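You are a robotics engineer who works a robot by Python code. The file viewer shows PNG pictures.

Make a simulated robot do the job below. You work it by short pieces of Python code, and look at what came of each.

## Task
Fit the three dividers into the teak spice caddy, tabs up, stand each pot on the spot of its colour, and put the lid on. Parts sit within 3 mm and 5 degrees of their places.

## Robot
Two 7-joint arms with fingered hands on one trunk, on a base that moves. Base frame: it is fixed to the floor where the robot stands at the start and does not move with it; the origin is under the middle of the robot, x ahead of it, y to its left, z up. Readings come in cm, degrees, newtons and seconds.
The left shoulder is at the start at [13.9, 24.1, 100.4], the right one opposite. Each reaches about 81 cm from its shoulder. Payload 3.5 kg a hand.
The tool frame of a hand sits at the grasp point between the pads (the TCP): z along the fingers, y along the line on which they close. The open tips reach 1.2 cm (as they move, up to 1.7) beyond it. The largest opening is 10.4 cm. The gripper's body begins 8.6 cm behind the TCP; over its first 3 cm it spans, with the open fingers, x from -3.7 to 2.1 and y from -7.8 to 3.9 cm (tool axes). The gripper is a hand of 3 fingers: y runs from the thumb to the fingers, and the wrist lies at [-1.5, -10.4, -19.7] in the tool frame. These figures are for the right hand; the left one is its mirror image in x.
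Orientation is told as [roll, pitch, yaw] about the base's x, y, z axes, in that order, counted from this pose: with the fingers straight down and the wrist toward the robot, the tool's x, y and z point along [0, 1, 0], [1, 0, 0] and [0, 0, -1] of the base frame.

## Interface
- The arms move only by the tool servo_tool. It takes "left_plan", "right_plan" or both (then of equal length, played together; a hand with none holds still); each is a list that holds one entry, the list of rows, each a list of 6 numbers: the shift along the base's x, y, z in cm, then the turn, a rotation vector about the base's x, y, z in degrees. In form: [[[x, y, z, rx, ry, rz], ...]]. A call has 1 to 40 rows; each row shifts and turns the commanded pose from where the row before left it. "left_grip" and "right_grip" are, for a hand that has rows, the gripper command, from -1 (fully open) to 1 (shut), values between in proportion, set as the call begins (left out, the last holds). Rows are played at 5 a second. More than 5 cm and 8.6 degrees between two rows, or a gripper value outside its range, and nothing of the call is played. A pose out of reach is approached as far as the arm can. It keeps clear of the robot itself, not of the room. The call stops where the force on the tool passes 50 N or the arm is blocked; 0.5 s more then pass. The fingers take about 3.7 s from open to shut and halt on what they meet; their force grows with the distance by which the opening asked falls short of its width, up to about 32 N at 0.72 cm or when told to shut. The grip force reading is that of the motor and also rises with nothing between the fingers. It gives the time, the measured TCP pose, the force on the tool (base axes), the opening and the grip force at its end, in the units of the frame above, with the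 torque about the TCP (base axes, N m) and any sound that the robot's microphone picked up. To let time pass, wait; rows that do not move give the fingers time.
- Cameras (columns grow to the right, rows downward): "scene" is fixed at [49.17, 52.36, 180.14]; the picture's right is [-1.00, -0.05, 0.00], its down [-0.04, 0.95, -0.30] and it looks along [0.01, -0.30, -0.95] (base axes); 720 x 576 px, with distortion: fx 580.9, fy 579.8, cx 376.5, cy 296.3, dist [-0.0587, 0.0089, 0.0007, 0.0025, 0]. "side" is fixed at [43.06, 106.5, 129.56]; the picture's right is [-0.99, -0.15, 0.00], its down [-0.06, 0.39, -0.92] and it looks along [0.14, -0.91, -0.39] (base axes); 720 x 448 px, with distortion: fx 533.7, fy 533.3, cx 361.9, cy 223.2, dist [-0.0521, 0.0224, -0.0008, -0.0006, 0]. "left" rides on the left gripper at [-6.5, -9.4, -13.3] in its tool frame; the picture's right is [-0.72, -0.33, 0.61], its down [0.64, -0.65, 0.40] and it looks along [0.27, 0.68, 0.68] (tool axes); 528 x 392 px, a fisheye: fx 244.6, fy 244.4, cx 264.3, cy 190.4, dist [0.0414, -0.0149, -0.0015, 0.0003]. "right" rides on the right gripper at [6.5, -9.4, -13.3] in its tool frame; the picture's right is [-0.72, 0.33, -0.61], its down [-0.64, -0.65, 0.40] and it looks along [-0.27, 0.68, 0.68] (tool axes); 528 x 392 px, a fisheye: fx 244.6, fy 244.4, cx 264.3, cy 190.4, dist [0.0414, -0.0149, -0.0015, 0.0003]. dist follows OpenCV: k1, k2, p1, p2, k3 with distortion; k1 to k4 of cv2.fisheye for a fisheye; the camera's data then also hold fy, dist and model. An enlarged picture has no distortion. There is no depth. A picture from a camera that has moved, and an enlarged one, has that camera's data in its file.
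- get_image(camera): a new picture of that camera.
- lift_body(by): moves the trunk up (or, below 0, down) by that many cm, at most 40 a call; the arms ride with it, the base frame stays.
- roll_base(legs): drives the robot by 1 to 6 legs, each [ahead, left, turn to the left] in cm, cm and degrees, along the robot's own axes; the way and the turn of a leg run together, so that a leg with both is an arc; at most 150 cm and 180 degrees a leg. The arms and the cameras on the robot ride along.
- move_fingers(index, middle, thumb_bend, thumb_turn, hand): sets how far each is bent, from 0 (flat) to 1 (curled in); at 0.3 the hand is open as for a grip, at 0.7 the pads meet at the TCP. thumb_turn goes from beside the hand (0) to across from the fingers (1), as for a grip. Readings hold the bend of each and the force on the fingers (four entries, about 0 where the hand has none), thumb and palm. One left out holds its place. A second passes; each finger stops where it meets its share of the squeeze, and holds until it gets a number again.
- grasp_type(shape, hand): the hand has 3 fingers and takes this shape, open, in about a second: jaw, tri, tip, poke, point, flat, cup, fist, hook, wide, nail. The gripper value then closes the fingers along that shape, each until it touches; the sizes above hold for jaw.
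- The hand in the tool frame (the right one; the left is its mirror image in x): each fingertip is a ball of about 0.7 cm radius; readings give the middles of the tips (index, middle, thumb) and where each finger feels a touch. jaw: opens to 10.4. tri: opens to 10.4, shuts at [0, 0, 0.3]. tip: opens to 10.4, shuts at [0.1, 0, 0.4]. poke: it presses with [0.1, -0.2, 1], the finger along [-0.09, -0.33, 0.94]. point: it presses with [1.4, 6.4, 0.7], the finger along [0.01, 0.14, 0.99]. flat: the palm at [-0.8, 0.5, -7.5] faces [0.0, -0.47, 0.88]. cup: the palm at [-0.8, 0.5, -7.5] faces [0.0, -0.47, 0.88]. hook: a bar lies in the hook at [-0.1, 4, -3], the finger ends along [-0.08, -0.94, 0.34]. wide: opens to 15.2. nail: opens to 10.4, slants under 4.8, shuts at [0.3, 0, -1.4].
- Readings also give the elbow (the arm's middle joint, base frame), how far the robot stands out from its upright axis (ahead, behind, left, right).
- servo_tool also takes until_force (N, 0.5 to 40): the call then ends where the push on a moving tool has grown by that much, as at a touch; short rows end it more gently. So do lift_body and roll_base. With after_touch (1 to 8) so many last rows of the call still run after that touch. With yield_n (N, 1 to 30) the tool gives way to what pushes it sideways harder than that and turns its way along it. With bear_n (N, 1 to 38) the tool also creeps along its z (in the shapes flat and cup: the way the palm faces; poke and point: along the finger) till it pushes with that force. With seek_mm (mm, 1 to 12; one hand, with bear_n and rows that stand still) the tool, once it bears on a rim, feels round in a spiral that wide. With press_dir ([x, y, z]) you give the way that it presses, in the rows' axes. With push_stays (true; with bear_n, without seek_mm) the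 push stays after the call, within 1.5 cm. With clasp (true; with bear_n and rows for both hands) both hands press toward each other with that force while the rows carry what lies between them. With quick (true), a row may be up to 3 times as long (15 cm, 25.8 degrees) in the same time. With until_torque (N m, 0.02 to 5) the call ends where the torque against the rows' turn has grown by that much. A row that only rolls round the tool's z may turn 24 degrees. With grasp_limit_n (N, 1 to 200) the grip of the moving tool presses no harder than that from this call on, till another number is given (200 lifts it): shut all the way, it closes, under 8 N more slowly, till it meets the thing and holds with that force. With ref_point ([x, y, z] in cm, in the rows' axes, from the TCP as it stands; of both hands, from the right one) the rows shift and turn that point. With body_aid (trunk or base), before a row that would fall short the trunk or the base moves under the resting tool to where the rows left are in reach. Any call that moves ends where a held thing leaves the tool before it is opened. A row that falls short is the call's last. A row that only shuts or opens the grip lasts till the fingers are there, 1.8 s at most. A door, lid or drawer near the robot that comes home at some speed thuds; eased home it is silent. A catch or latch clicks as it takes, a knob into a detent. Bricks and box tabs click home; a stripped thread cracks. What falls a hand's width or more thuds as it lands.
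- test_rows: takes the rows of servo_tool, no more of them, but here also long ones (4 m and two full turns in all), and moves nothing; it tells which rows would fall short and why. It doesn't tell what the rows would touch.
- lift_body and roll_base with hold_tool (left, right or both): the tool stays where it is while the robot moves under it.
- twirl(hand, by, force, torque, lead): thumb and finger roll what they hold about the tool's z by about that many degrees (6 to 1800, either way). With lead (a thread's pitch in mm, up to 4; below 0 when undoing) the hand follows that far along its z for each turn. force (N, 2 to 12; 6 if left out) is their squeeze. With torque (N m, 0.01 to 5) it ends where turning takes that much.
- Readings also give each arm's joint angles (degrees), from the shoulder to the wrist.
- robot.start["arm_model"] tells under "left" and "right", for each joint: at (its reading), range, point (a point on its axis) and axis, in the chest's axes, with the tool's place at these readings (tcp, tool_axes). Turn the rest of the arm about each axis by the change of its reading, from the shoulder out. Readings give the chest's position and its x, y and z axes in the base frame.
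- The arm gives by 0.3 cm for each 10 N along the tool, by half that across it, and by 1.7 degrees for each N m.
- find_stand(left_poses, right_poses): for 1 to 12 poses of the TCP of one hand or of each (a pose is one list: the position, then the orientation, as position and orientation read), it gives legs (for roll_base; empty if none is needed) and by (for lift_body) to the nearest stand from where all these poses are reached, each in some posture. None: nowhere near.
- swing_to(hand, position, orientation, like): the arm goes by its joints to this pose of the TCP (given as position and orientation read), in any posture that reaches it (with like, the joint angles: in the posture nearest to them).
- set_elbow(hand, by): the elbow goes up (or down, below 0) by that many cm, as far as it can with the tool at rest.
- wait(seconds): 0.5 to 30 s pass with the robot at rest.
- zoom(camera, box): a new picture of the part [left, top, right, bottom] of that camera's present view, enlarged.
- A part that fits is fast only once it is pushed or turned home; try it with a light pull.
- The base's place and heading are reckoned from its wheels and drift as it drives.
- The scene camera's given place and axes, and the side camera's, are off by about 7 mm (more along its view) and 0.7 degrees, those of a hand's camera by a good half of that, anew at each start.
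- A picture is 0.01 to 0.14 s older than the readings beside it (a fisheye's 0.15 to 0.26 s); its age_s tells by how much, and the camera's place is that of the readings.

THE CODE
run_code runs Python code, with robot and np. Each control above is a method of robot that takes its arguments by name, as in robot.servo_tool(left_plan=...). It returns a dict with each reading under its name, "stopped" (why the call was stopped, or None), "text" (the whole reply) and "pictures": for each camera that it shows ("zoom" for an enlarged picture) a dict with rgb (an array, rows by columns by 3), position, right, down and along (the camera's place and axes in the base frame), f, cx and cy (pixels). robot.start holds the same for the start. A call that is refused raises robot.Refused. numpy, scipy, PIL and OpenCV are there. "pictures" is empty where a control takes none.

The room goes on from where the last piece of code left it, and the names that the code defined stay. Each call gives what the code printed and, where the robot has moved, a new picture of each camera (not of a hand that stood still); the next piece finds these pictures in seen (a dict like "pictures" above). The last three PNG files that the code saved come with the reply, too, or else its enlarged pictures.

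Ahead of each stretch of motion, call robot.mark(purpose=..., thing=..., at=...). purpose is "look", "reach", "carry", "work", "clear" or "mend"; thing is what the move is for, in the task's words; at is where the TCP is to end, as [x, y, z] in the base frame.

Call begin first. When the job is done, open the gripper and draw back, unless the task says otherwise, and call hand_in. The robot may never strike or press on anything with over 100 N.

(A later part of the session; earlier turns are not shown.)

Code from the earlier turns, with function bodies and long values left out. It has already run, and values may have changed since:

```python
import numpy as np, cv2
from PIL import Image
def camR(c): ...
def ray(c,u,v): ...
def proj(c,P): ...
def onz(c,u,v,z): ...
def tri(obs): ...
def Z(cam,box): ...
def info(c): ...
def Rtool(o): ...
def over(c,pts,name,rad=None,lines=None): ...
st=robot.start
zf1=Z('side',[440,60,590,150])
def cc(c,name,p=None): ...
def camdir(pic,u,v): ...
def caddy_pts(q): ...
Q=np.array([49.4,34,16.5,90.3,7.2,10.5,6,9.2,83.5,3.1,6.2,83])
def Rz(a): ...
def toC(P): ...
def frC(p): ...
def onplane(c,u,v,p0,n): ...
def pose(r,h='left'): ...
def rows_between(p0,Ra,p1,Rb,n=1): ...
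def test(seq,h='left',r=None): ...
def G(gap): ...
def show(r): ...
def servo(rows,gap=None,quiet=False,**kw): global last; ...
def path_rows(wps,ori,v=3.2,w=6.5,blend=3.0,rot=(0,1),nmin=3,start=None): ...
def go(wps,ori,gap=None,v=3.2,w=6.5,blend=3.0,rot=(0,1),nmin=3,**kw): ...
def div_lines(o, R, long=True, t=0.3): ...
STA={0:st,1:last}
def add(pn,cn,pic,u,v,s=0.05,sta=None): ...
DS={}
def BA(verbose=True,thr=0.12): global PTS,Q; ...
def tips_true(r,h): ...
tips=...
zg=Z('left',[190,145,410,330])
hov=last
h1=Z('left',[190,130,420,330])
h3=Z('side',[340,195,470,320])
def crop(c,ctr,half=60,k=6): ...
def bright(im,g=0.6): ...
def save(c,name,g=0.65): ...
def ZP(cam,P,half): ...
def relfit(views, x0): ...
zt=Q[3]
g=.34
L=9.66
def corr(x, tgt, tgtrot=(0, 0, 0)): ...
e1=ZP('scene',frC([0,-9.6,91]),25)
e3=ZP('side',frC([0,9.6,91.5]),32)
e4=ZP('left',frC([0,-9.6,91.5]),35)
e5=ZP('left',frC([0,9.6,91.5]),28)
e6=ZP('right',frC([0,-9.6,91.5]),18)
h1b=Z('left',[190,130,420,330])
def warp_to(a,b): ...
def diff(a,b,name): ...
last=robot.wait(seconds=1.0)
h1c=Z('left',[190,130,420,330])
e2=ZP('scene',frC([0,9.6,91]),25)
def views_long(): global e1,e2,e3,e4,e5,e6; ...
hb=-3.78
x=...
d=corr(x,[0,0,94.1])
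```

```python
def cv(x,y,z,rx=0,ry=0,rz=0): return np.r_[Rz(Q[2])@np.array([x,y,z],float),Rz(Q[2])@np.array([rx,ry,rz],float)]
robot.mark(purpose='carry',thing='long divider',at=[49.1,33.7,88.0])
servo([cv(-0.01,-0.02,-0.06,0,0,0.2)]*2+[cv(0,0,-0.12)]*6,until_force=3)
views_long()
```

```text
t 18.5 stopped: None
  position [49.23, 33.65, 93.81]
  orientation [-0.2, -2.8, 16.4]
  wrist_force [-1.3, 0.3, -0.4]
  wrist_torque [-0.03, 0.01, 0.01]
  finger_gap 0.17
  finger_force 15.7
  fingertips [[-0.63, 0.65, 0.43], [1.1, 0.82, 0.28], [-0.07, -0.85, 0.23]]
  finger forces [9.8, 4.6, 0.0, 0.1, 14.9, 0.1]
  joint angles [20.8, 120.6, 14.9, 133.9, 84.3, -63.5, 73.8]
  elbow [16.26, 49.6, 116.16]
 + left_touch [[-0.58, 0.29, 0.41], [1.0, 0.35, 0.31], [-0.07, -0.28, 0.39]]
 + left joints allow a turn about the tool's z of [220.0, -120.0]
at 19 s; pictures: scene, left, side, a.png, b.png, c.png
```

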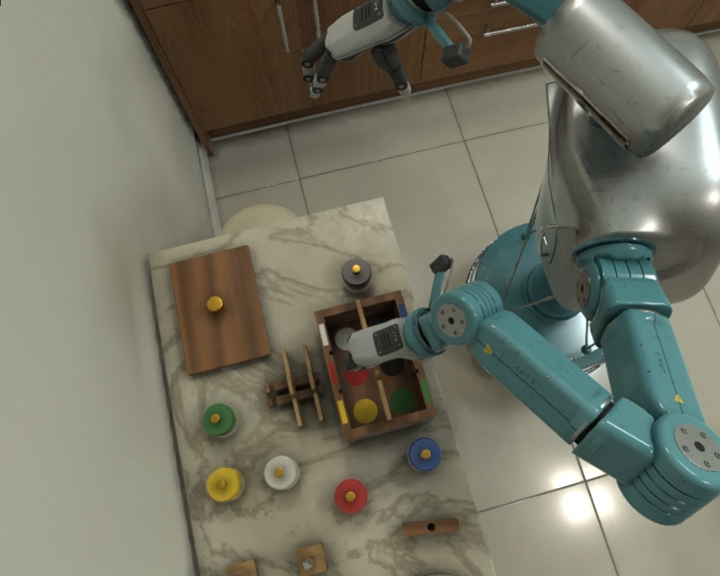

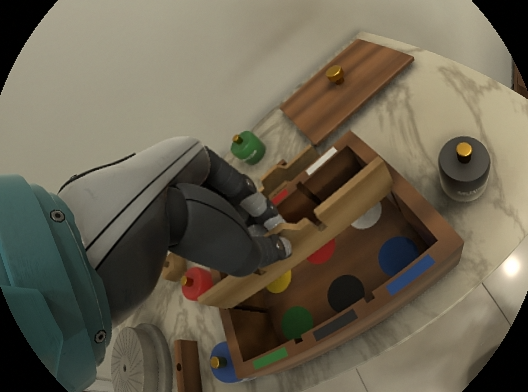

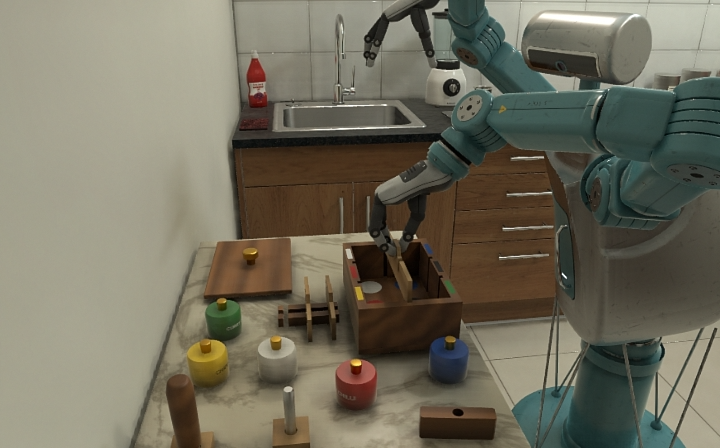

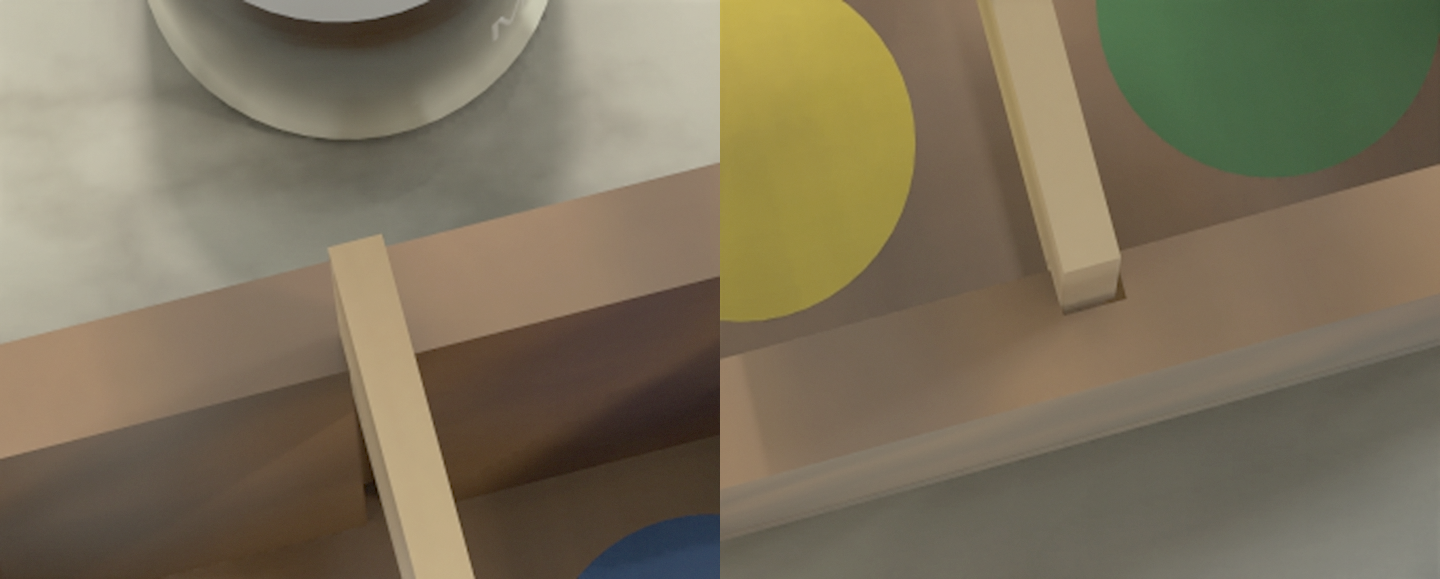

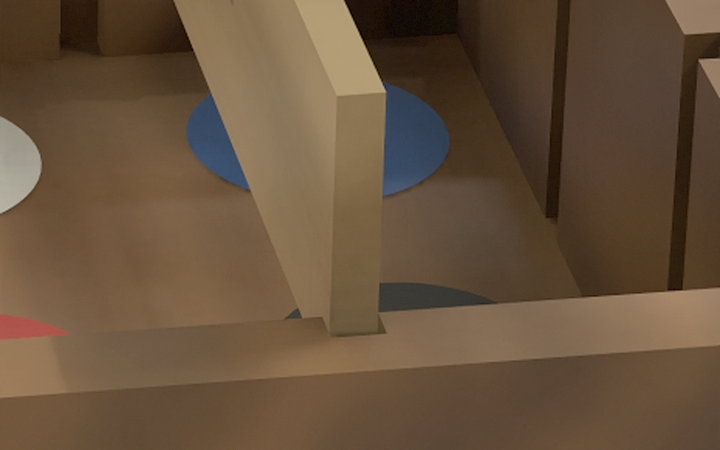

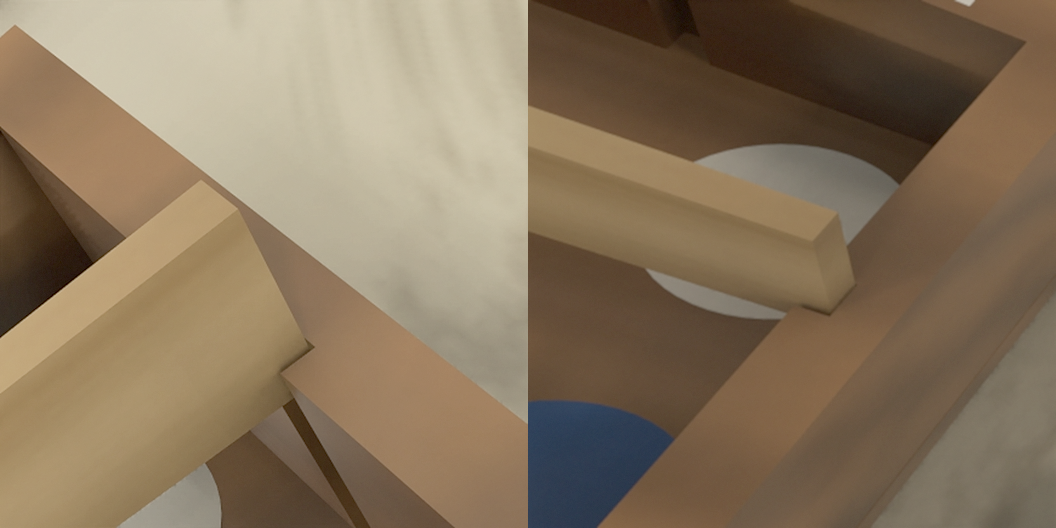

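```python
robot.mark(purpose='work',thing='long divider',at=[49.1,33.7,87.9])
servo([cv(-0.025,0.01,-0.5,-0.15,0,0)]*3+[cv(0,0,-0.5)]*7+[cv(0,0,-0.2)]*8,until_force=6)
k1=Z('scene',[310,280,440,440]); k2=Z('side',[340,195,470,320]);k3=Z('left',[190,100,480,390])
```

```text
t 22.5 stopped: stopped in row 17 (left hand): the force on the tool changed by as much as was asked; the commanded pose now lies on the row's line, as far along as the tool got
  position [48.94, 33.5, 87.97]
  orientation [-0.9, -3.0, 16.4]
  wrist_force [1.1, 0.7, 2.0]
  wrist_torque [0.05, -0.01, -0.01]
  finger_gap 0.25
  finger_force 16.6
  fingertips [[-0.63, 0.65, 0.43], [1.1, 0.82, 0.28], [0.08, -0.8, 0.2]]
  finger forces [11.0, 4.9, 0.0, 0.1, 15.1, 0.0]
  joint angles [14.8, 116.7, 10.3, 139.0, 70.0, -61.1, 82.9]
  elbow [18.01, 50.81, 114.21]
 + left_touch [[-0.53, 0.34, 0.41], [1.14, 0.27, 0.25], [0.05, -0.32, 0.36]]
 + left joints allow a turn about the tool's z of [230.0, -110.0]
 + stopped in row 17 (left hand) the force on the tool changed by as much as was asked; the commanded pose now lies on the row's line, as far along as the tool got
at 23 s; pictures: scene, left, side, 098_zoom.png, 099_zoom.png, 100_zoom.png
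```

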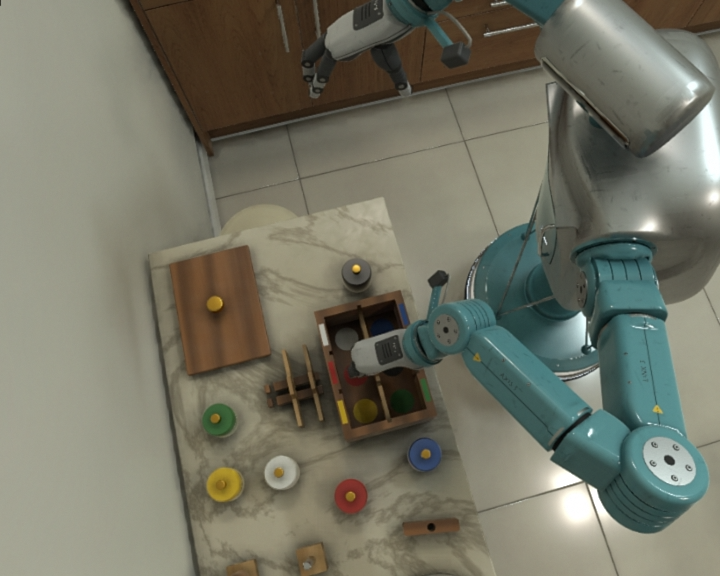

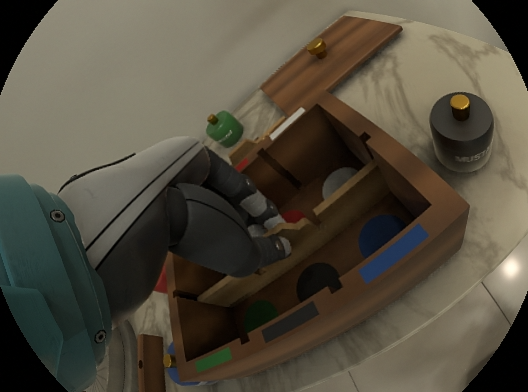

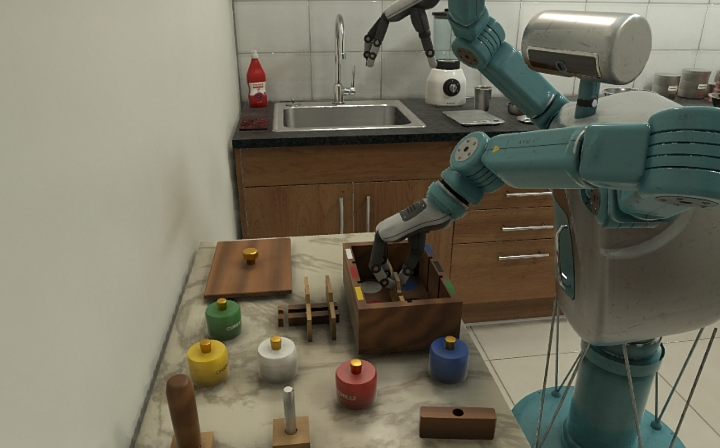

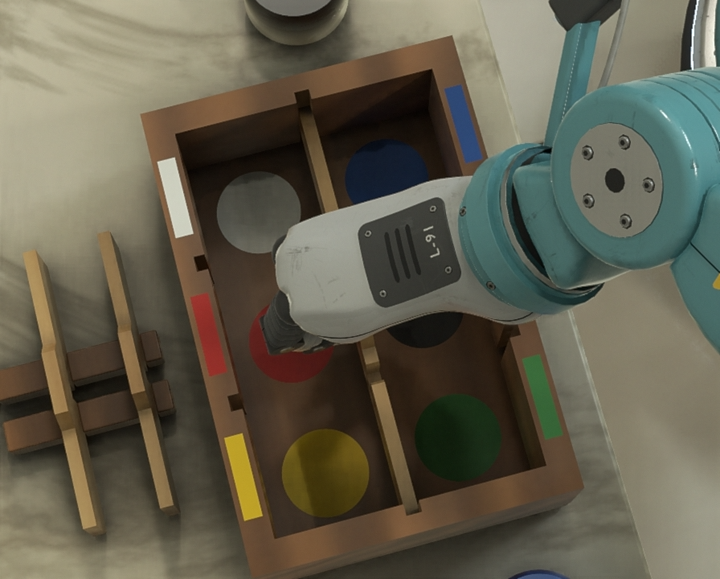

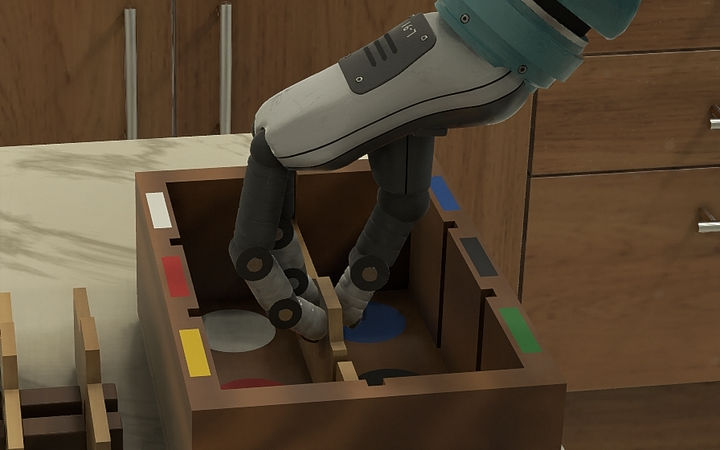

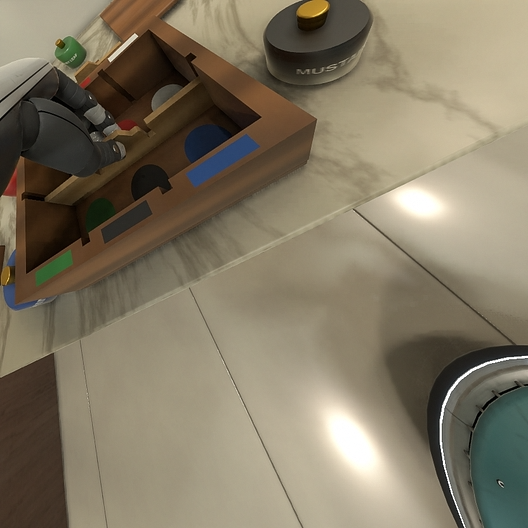

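```python
p,R=pose(last);c=cc(k2,'side')
for n,(u,v,xx) in dict(PIP=(254,263,2.6),DIP=(285,313,2.1),tip=(315,326,1.1),MCP=(268,150,1.8),tIP=(369,272,.85),ttip=(351,314,0),tMCP=(405,200,0),tout=(431,200,0),pipout=(229,255,1.8),dipout=(269,315,2.1),tipout=(389,272,.85)).items():
    print(n,R.T@(onplane(c,u,v,p+R[:,0]*xx,R[:,0])-p))
p,R=pose(st);c=cc(zf1,'side')
for n,(u,v,xx) in dict(PIP=(116,141,2.6),DIP=(98,266,2.1),tip=(120,332,1.1),tIP=(611,243,.85),ttip=(625,333,0),tMCP=(581,95,0),pipout=(80,141,2.6),dipout=(67,266,2.1),tipout=(650,243,.85)).items():
    print('open',n,R.T@(onplane(c,u,v,p+R[:,0]*xx,R[:,0])-p))
k4=Z('left',[230,120,420,320]);over(cc(k4,'left'),[],'a.png',None,div_lines(frC([0,0,87.4]),Rz(Q[2]+90)))
save(Z('right',[20,130,100,240]),'b.png')
```

```text
PIP [ 2.6   3.89 -3.6 ]
DIP [ 2.1  2.3 -0.9]
tip [1.1  0.73 0.36]
MCP [ 1.8   3.51 -8.4 ]
tIP [ 0.85 -1.48 -2.12]
ttip [-0.   -1.09  0.44]
tMCP [-0.   -2.95 -5.15]
tout [-0.   -4.1  -5.14]
pipout [ 1.8   4.82 -3.55]
dipout [ 2.1   2.98 -0.81]
tipout [ 0.85 -2.36 -2.11]
open PIP [ 2.6   6.4  -4.38]
open DIP [ 2.1   6.57 -1.43]
open tip [1.1  5.9  0.33]
open tIP [ 0.85 -5.04 -2.15]
open ttip [-0.   -5.87  0.11]
open tMCP [-0.   -4.06 -5.32]
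open pipout [ 2.6   7.2  -4.35]
open dipout [ 2.1   7.28 -1.4 ]
open tipout [ 0.85 -5.9  -2.18]
at 23 s; pictures: a.png, b.png
```

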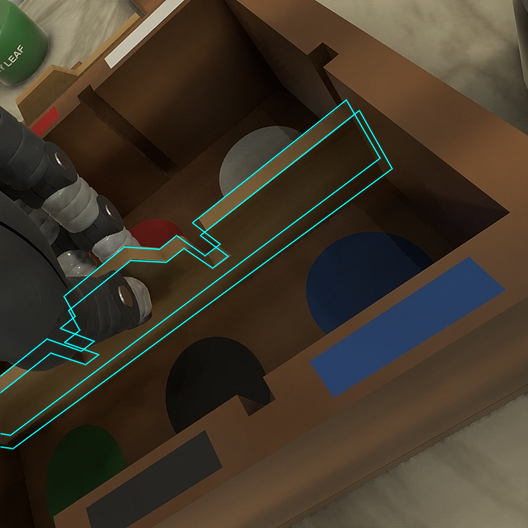

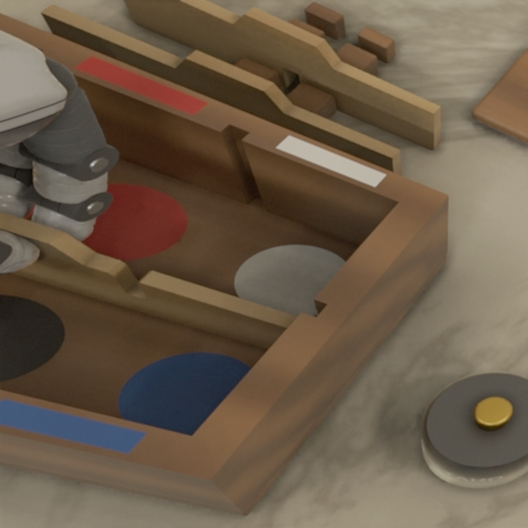

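```python
S1=toC((PTS['S1a']+PTS['S1b'])/2);S2=toC((PTS['S2a']+PTS['S2b'])/2);print(S1,S2)
def mark(p,t,a): robot.mark(purpose=p,thing=t,at=[round(float(v),2) for v in a])
p=pose(last)[0]
mark('clear','long divider',[p[0],p[1],93])
servo([[0]*6],gap=1.9)
tg=frC([S2[0]+0.05,S2[1]+2.4,88.7])
mark('reach','short divider',[tg[0],tg[1],85.95])
go([[p[0],p[1],93.6],[tg[0],tg[1],93.6],tg],[0,0,Q[2]],blend=2.5,v=2.6)
def SL(Sx): return div_lines(frC(Sx),Rz(Q[2]+90),False)
k1=ZP('side',tg+[-1,0,0],60);over(cc(k1,'side'),tips(last,'left'),'a.png',.7,SL(S2))
k2=Z('left',[220,160,380,320]);over(cc(k2,'left'),tips(last,'left'),'b.png',.7,SL(S2)+SL(S1))
k3=Z('scene',[310,280,440,440]);save(k3,'c.png')
```

```text
[10.33 -0.1  86.21] [13.83 -0.1  86.21]
t 23.9 stopped: None
  position [48.91, 33.49, 87.93]
  orientation [-1.0, -2.9, 16.4]
  wrist_force [-0.5, -0.7, 0.7]
  wrist_torque [-0.01, -0.01, 0.01]
  finger_gap 1.81
  finger_force 0.1
  fingertips [[-0.6, 1.57, 0.41], [1.06, 1.63, 0.39], [-0.03, -1.67, 0.3]]
  finger forces [0.1, 0.1, 0.1, 0.1, 0.1, 0.1]
  joint angles [14.7, 116.7, 10.2, 139.0, 70.0, -61.1, 82.9]
  elbow [18.01, 50.81, 114.21]
 + left_mean force [0.62, 0.22, 0.66]
 + right_mean force [-0.01, 0.19, -0.39]
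 + left joints allow a turn about the tool's z of [230.0, -110.0]
t 26.6 stopped: None
  position [61.89, 40.15, 88.66]
  orientation [0.1, 0.0, 16.7]
  wrist_force [0.3, -0.7, -0.3]
  wrist_torque [-0.01, 0.01, 0.01]
  finger_gap 1.81
  finger_force 0.0
  fingertips [[-0.6, 1.57, 0.41], [1.06, 1.63, 0.39], [-0.03, -1.67, 0.3]]
  finger forces [0.1, 0.0, 0.1, 0.0, 0.1, 0.0]
  joint angles [-10.0, 127.7, 21.4, 102.1, 87.5, -46.7, 57.9]
  elbow [25.6, 47.6, 115.77]
 + left joints allow a turn about the tool's z of [110.0, -100.0]
at 27 s; pictures: scene, left, side, a.png, b.png, c.png
```

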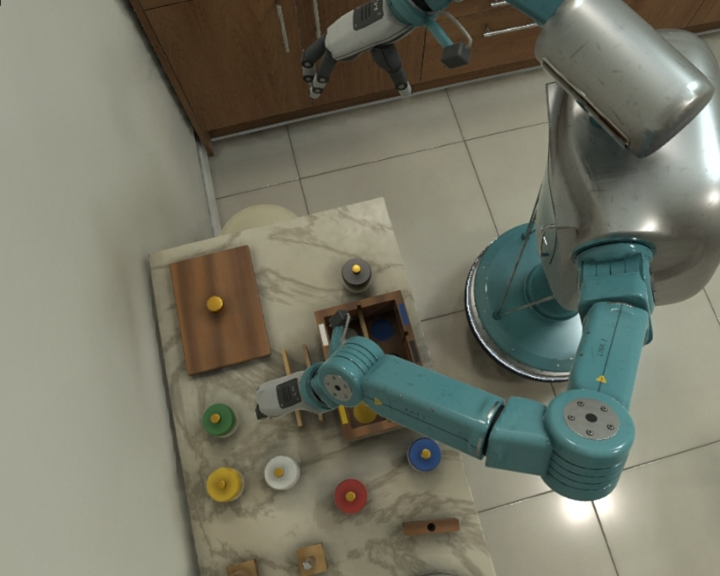

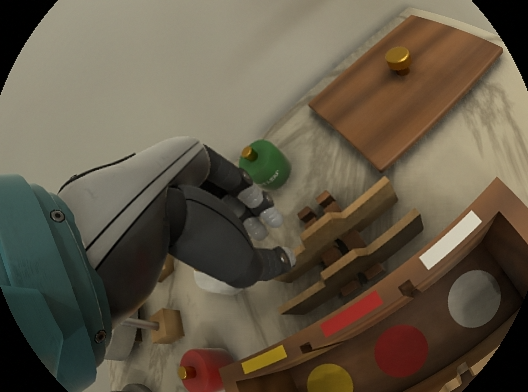

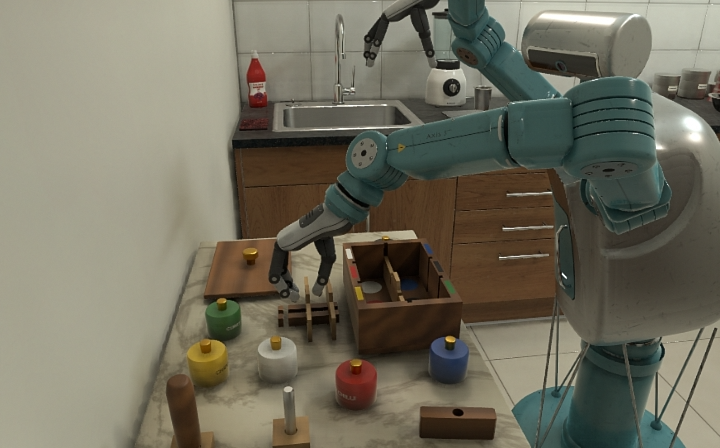

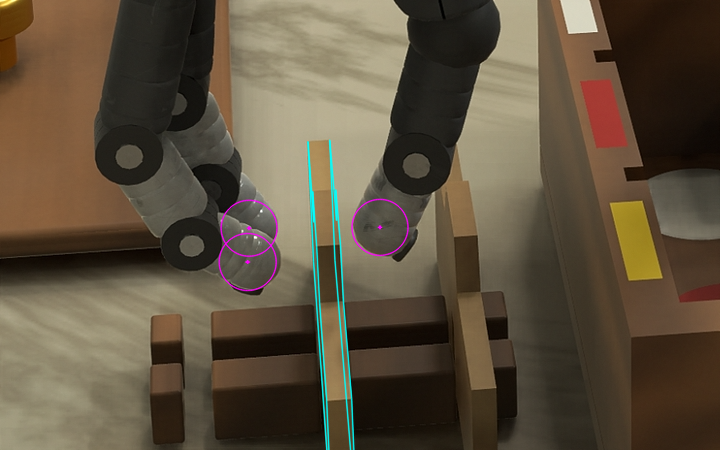

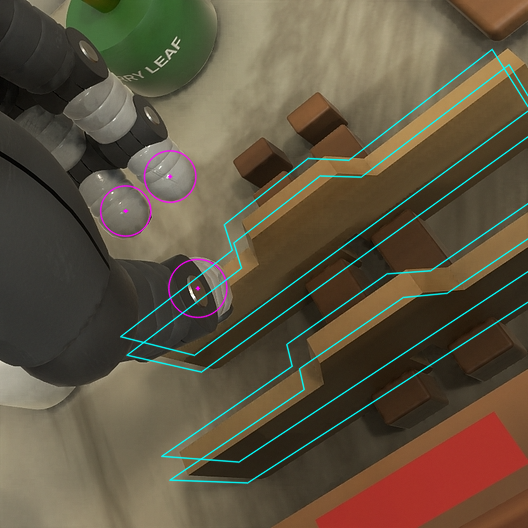

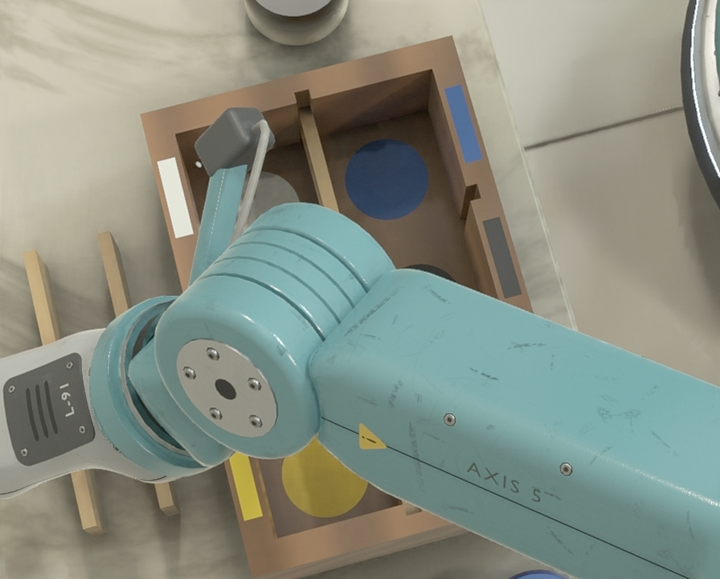

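```python
m1=Z('left',[330,30,440,140]);m2=Z('left',[360,160,510,300]);m3=Z('left',[170,290,330,390])
```

```text
at 27 s; pictures: 110_zoom.png, 111_zoom.png, 112_zoom.png
```

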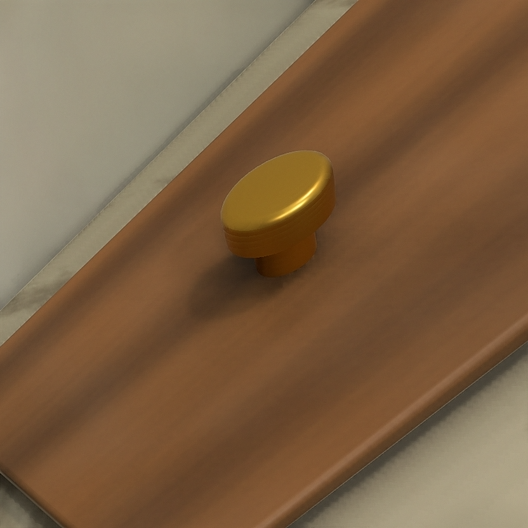

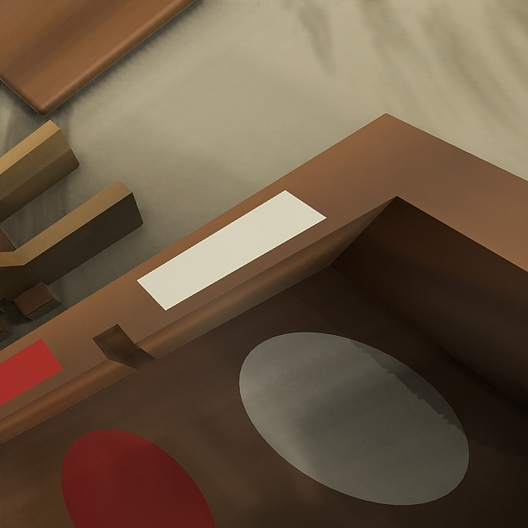

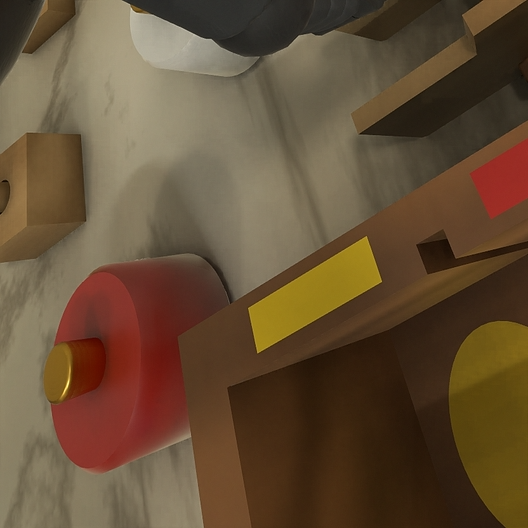

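```python
STA[2]=hov
add('cW','left',h1,329,49);add('iW','left',h1,325,80);add('kgreen','left',h1,104,59);add('sblack','left',h1,328,363);add('kred','left',h1,9,337)
add('leftm2','side',h3,315,181,.1)
STA[3]=last
add('klid','left',m1,276,192);add('cW','left',m2,386,113);add('iW','left',m2,397,196);add('S2a','left',m2,57,126);add('S1a','left',m2,125.5,187)
add('cY','left',m3,178,337);add('iY','left',m3,228,388);add('kred','left',m3,58,372);add('S1b','left',m3,354,123);add('S1b','left',k2,183.5,463)
add('lefti3','left',k2,171,177,.06);add('leftm3','left',k2,127,213,.06)
add('leftm3','side',k1,251,259,.06);add('leftt3','side',k1,382,226,.06)
BA()
print(toC(pose(last)[0]+DS[3][:3]))
```

```text
{'scene': array([ 1.01, -0.78,  0.08, -0.09, -0.34, -0.55]), 'side': array([0.16, 0.32, 0.06, 0.24, 0.11, 0.17]), 'left': array([-0.32, -0.4 , -0.64,  0.35,  0.19, -0.2 ]), 'right': array([ 0.35,  0.01, -0.56,  0.06, -0.23,  0.07])}
Q [48.99 33.72 16.73 90.    7.25 10.49  5.96  9.16 83.41  3.15  6.33 82.34]
DS {0: array([ 0.02, -0.06, -0.09,  0.04,  0.21,  0.01]), 1: array([ 0.1 , -0.11,  0.1 , -0.06, -0.03, -0.11]), 2: array([ 0.06,  0.03, -0.06,  0.  ,  0.1 , -0.08]), 3: array([-0.07,  0.17,  0.26, -0.12, -0.2 ,  0.03])}
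LA [66.16 14.73 86.13]
LAb [66.09 14.99 82.18]
LB [47.97  8.55 86.14]
LBb [47.88  8.97 82.65]
S1a [60.76 30.43 86.13]
S1b [57.07 42.72 86.12]
S2a [64.09 31.43 86.12]
S2b [60.41 43.74 86.13]
kblack [52.58 17.29 87.66]
kblue [40.46 47.46 87.66]
kgreen [73.81 43.27 87.66]
klid [76.51 23.91 86.05]
kred [51.84 54.15 87.65]
kwhite [63.05 51.06 87.65]
kyellow [71.86 53.31 87.65]
rms 0.08446223220484536
  big cG left 0 [ 0.02 -0.19 -0.01]
  big iY left 0 [0.09 0.15 0.08]
  big bG left 0 [-0.13 -0.02 -0.04]
  big bW right 0 [0.18 0.22 0.13]
  big righti0 side 0 [0.12 0.   0.13]
  big rightt0 side 0 [ 0.05 -0.01  0.11]
  big rightt0 scene 0 [-0.1  -0.14  0.11]
  big lefti0 scene 0 [-0.23  0.23 -0.  ]
  big lefti0 left 0 [-0.15 -0.01 -0.17]
  big leftm0 left 0 [-0.16  0.01 -0.17]
  big rightt0 right 0 [0.25 0.09 0.02]
  big leftm1 left 1 [-0.11  0.08 -0.13]
  big leftt1 side 1 [ 0.04 -0.07  0.19]
[14.19  2.62 88.92]
at 27 s; pictures: none, as the robot has not moved
```

```python
S1=toC((PTS['S1a']+PTS['S1b'])/2);S2=toC((PTS['S2a']+PTS['S2b'])/2);print(S1,S2);zt=Q[3]
servo([cv(-.1,-.08,-.5),cv(-.1,-.08,-.9),cv(-.05,-.04,-.9),cv(0,0,-.55)])
print(toC(last['left_position']))
k1=ZP('side',pose(last)[0]+[-1,0,0],60);over(cc(k1,'side'),tips(last,'left'),'a.png',.7,SL(S2))
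k2=Z('left',[220,160,380,320]);over(cc(k2,'left'),tips(last,'left'),'b.png',.7,SL(S2)+SL(S1))
```

```text
[10.33 -0.12 86.12] [13.82 -0.12 86.13]
t 27.9 stopped: None
  position [61.48, 39.92, 85.65]
  orientation [0.1, -0.1, 16.6]
  wrist_force [0.5, 0.2, 0.1]
  wrist_torque [-0.02, 0.03, 0.0]
  finger_gap 1.81
  finger_force 0.1
  fingertips [[-0.6, 1.57, 0.41], [1.06, 1.63, 0.39], [-0.03, -1.67, 0.3]]
  finger forces [0.0, 0.1, 0.1, 0.0, 0.0, 0.1]
  joint angles [-12.6, 127.3, 19.9, 104.7, 81.5, -43.8, 64.0]
  elbow [26.22, 47.05, 115.05]
 + left joints allow a turn about the tool's z of [120.0, -110.0]
[13.75  2.34 85.65]
at 28 s; pictures: scene, left, side, a.png, b.png
```

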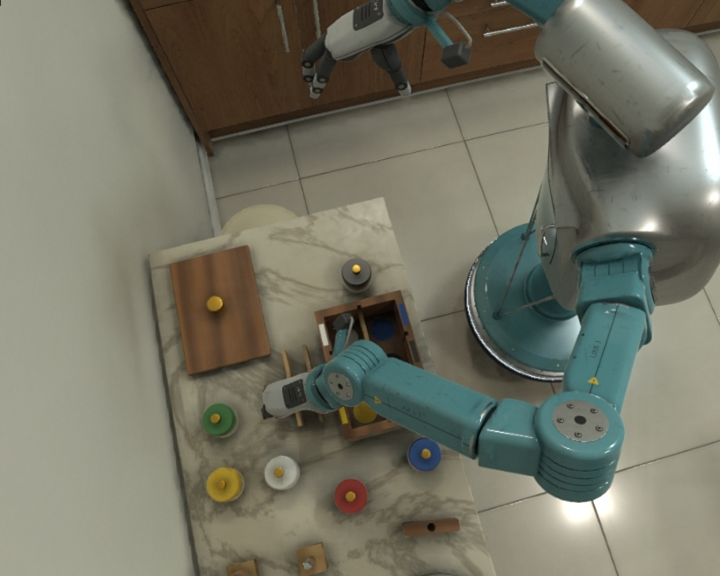

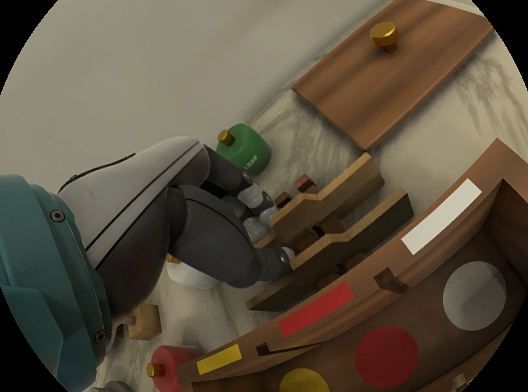

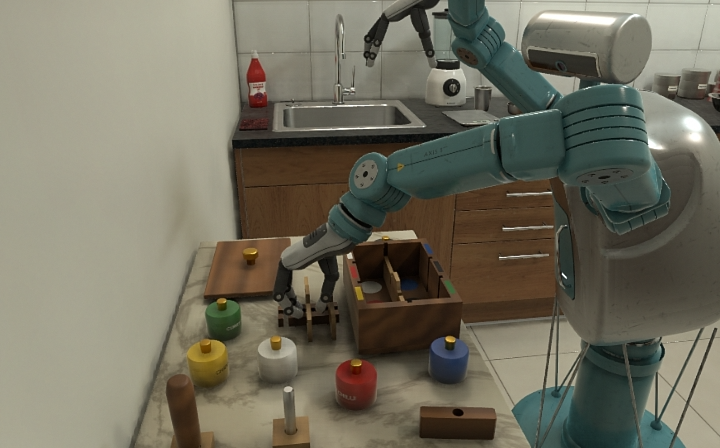

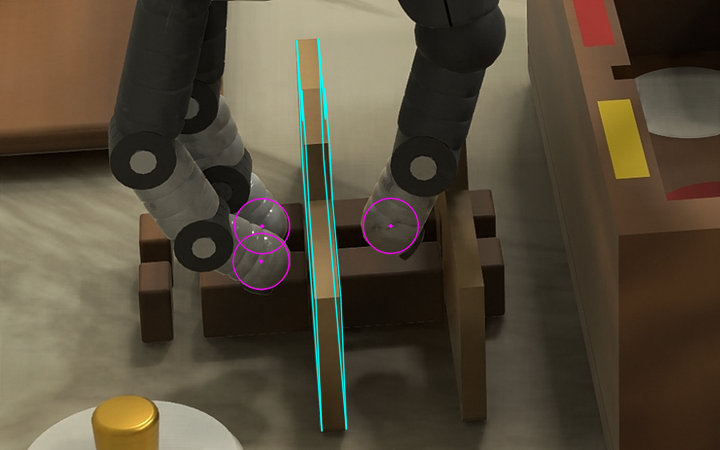

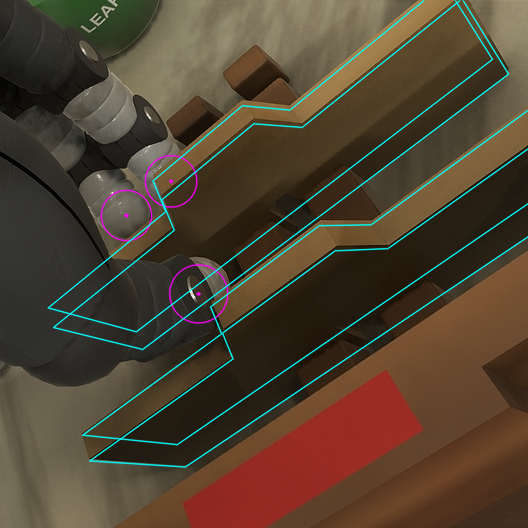

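```python
servo([cv(.03,0,0)]*2+[[0]*6]*4,gap=0,grasp_limit_n=16)
k1=ZP('side',pose(last)[0]+[-1,0,0],60);over(cc(k1,'side'),tips(last,'left'),'a.png',.7,SL(S2))
k2=Z('left',[220,130,400,320]);over(cc(k2,'left'),tips(last,'left'),'b.png',.7,SL(S2)+SL(S1))
k3=Z('scene',[250,335,360,435]);over(cc(k3,'scene'),[],'c.png',.7,SL(S2))
```

```text
t 30.1 stopped: None
  position [61.6, 39.86, 85.77]
  orientation [0.2, -0.3, 16.6]
  wrist_force [1.4, 0.7, -0.2]
  wrist_torque [0.03, 0.0, 0.07]
  finger_gap 0.15
  finger_force 16.2
  fingertips [[-0.85, 0.57, 0.43], [1.09, 0.64, 0.36], [-0.11, -0.96, 0.16]]
  finger forces [12.1, 4.7, 0.1, 0.0, 14.9, 0.1]
  joint angles [-12.8, 127.5, 20.1, 104.5, 81.5, -43.8, 64.1]
  elbow [26.57, 47.39, 115.01]
 + left_mean force [1.72, 1.33, -0.14]
 + left_touch [[-0.88, 0.1, 0.46], [1.13, 0.17, 0.39], [-0.01, -0.55, 0.18]]
 + right_mean force [0.02, -0.46, 0.12]
 + left joints allow a turn about the tool's z of [120.0, -110.0]
at 30 s; pictures: scene, left, side, a.png, b.png, c.png
```

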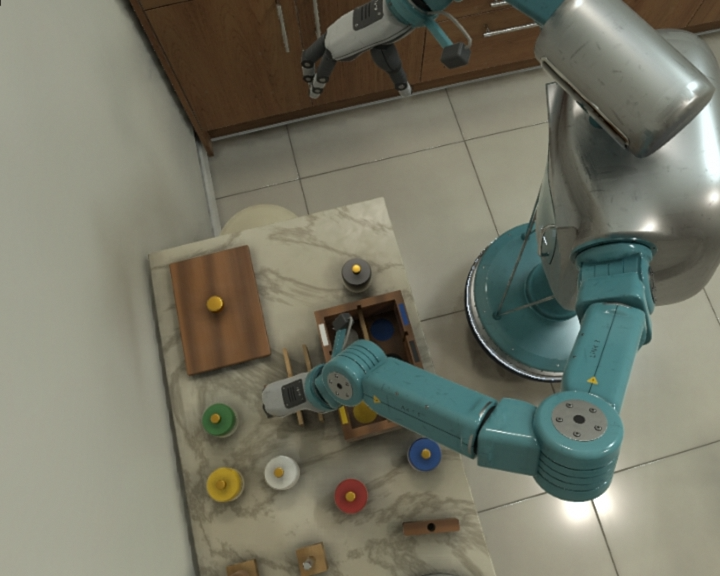

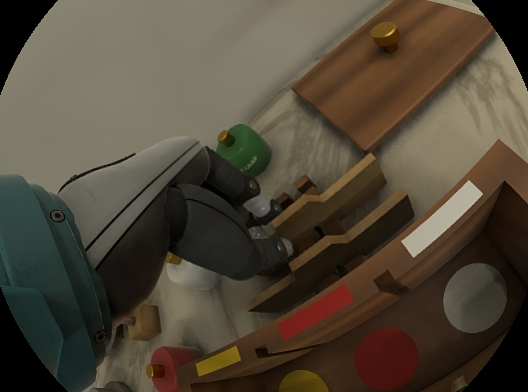

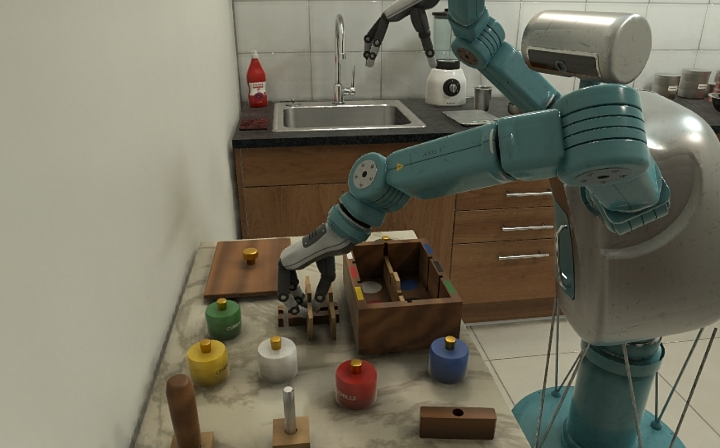

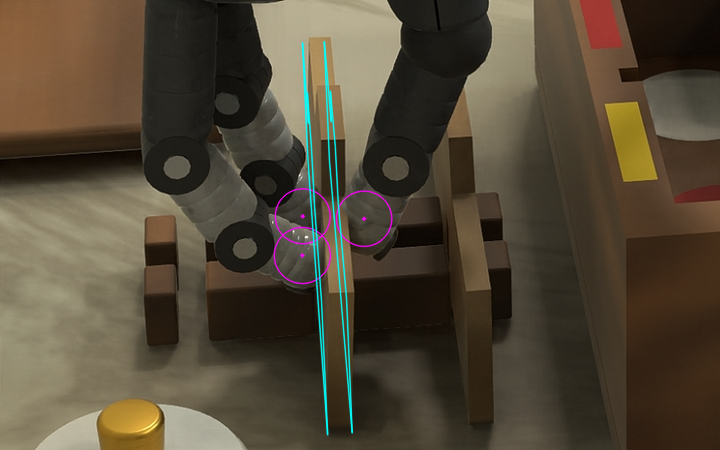

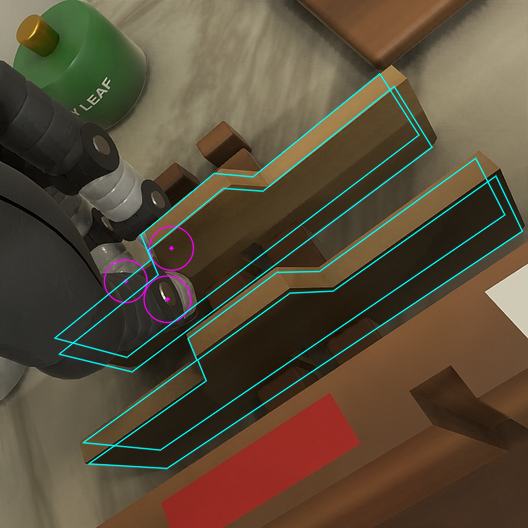

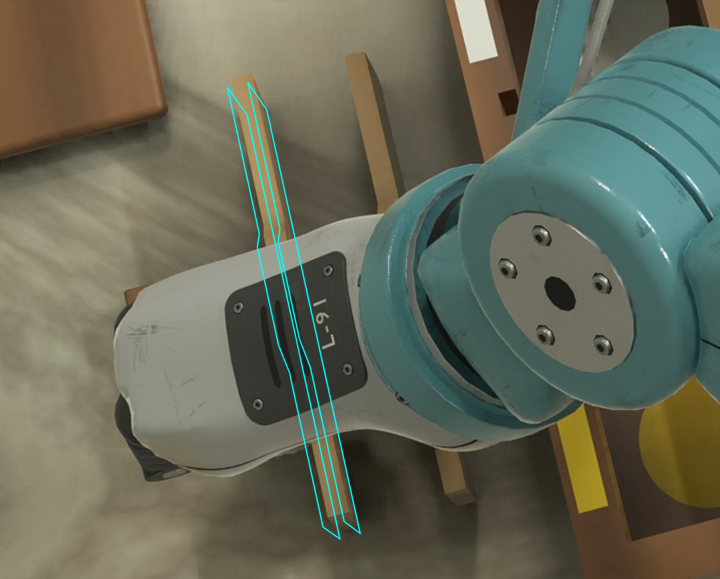

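```python
p=pose(last)[0]; tg=frC([2.65,3.03,94.15])
mark('carry','short divider',[tg[0],tg[1],86.8])
go([[p[0],p[1],95.8],[tg[0],tg[1],95.8],tg],[0,0,Q[2]-90],rot=(0.36,0.98),blend=2.0,v=2.6,w=8)
print(toC(last['left_position']))
h1=Z('left',[220,110,440,330]); h2=Z('scene',[310,300,440,440]); h3=Z('side',[340,215,470,320])
```

```text
t 35.7 stopped: None
  position [50.65, 37.22, 94.21]
  orientation [-0.1, 0.1, -73.6]
  wrist_force [-0.7, 0.2, -0.3]
  wrist_torque [0.02, -0.02, 0.01]
  finger_gap 0.16
  finger_force 16.6
  fingertips [[-0.51, 0.64, 0.35], [0.97, 0.64, 0.41], [-0.13, -0.96, 0.23]]
  finger forces [10.3, 4.4, 0.0, 0.1, 14.8, 0.0]
  joint angles [-13.0, 108.9, 43.3, 91.8, 137.9, -79.1, -59.5]
  elbow [21.81, 52.02, 109.29]
 + left_touch [[-0.48, 0.16, 0.44], [1.02, 0.11, 0.3], [0.04, -0.45, 0.25]]
 + left joints allow a turn about the tool's z of [110.0, -220.0]
[ 2.6   2.87 94.21]
at 36 s; pictures: scene, left, side, 123_zoom.png, 124_zoom.png, 125_zoom.png
```

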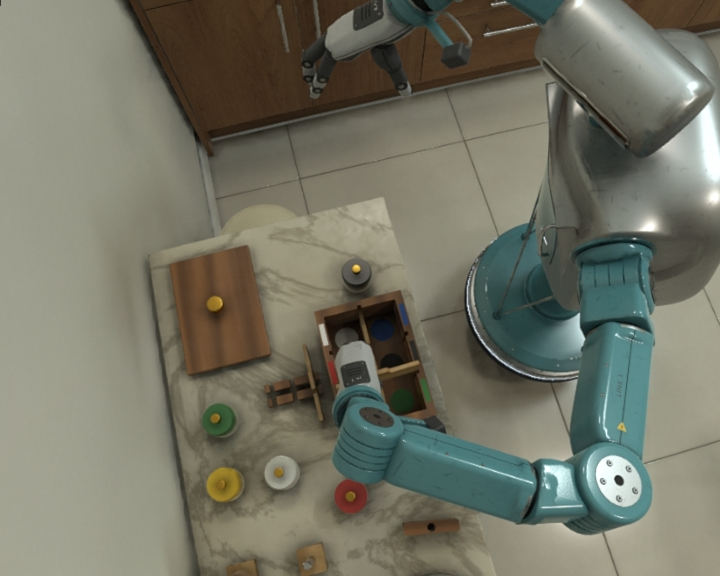

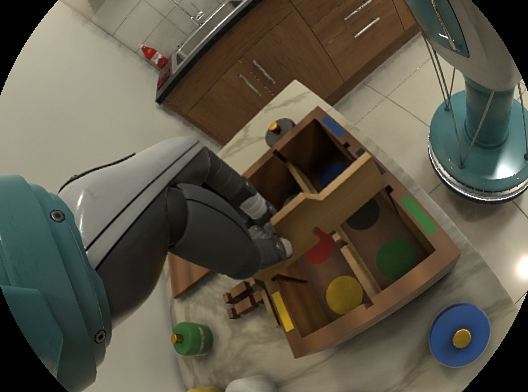

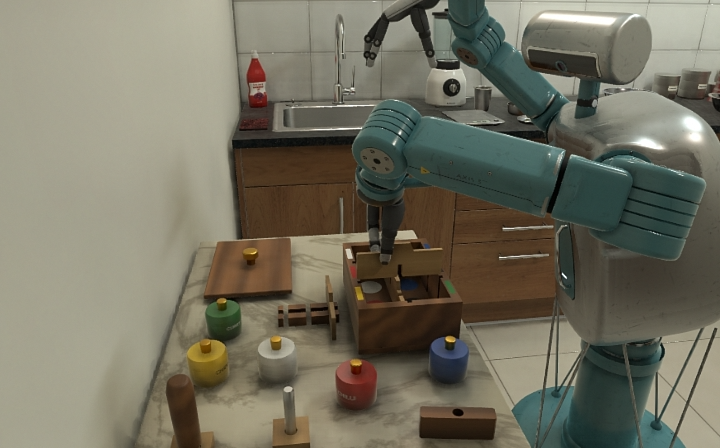

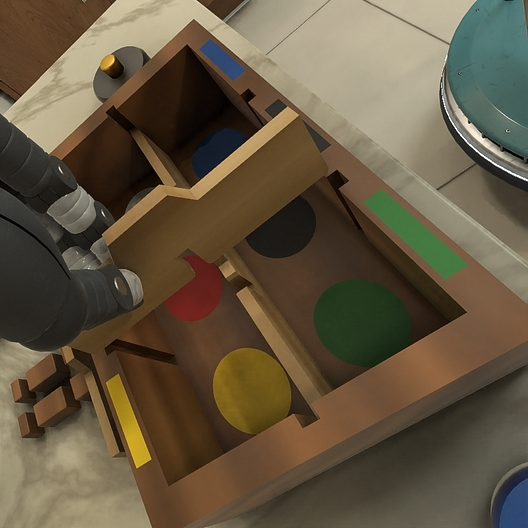

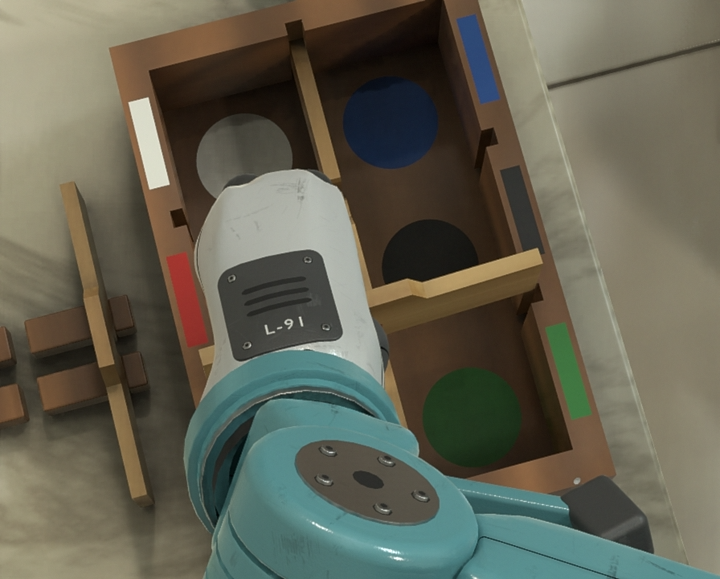

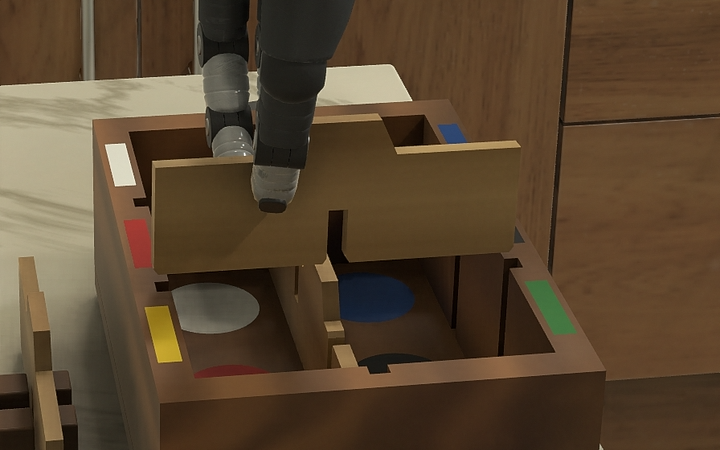

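```python
def views_short(y):
    global e1,e2,e3,e4,e5,e6
    e1=ZP('scene',frC([6.4,y,91.5]),25); e2=ZP('scene',frC([-6.4,y,91.5]),25); e3=ZP('side',frC([6.4,y,92]),34);e4=ZP('side',frC([-6.4,y,92]),34)
    e5=ZP('left',frC([6.4,y,91.5]),28); e6=ZP('left',frC([-6.4,y,92]),35)
    Image.fromarray(bright(np.hstack([e1['rgb'],e2['rgb']]))).save('a.png');Image.fromarray(bright(np.hstack([e3['rgb'],e4['rgb']]))).save('b.png')
    Image.fromarray(bright(np.hstack([e5['rgb'],e6['rgb']]))).save('c.png')
views_short(3.16)
```

```text
at 36 s; pictures: a.png, b.png, c.png
```

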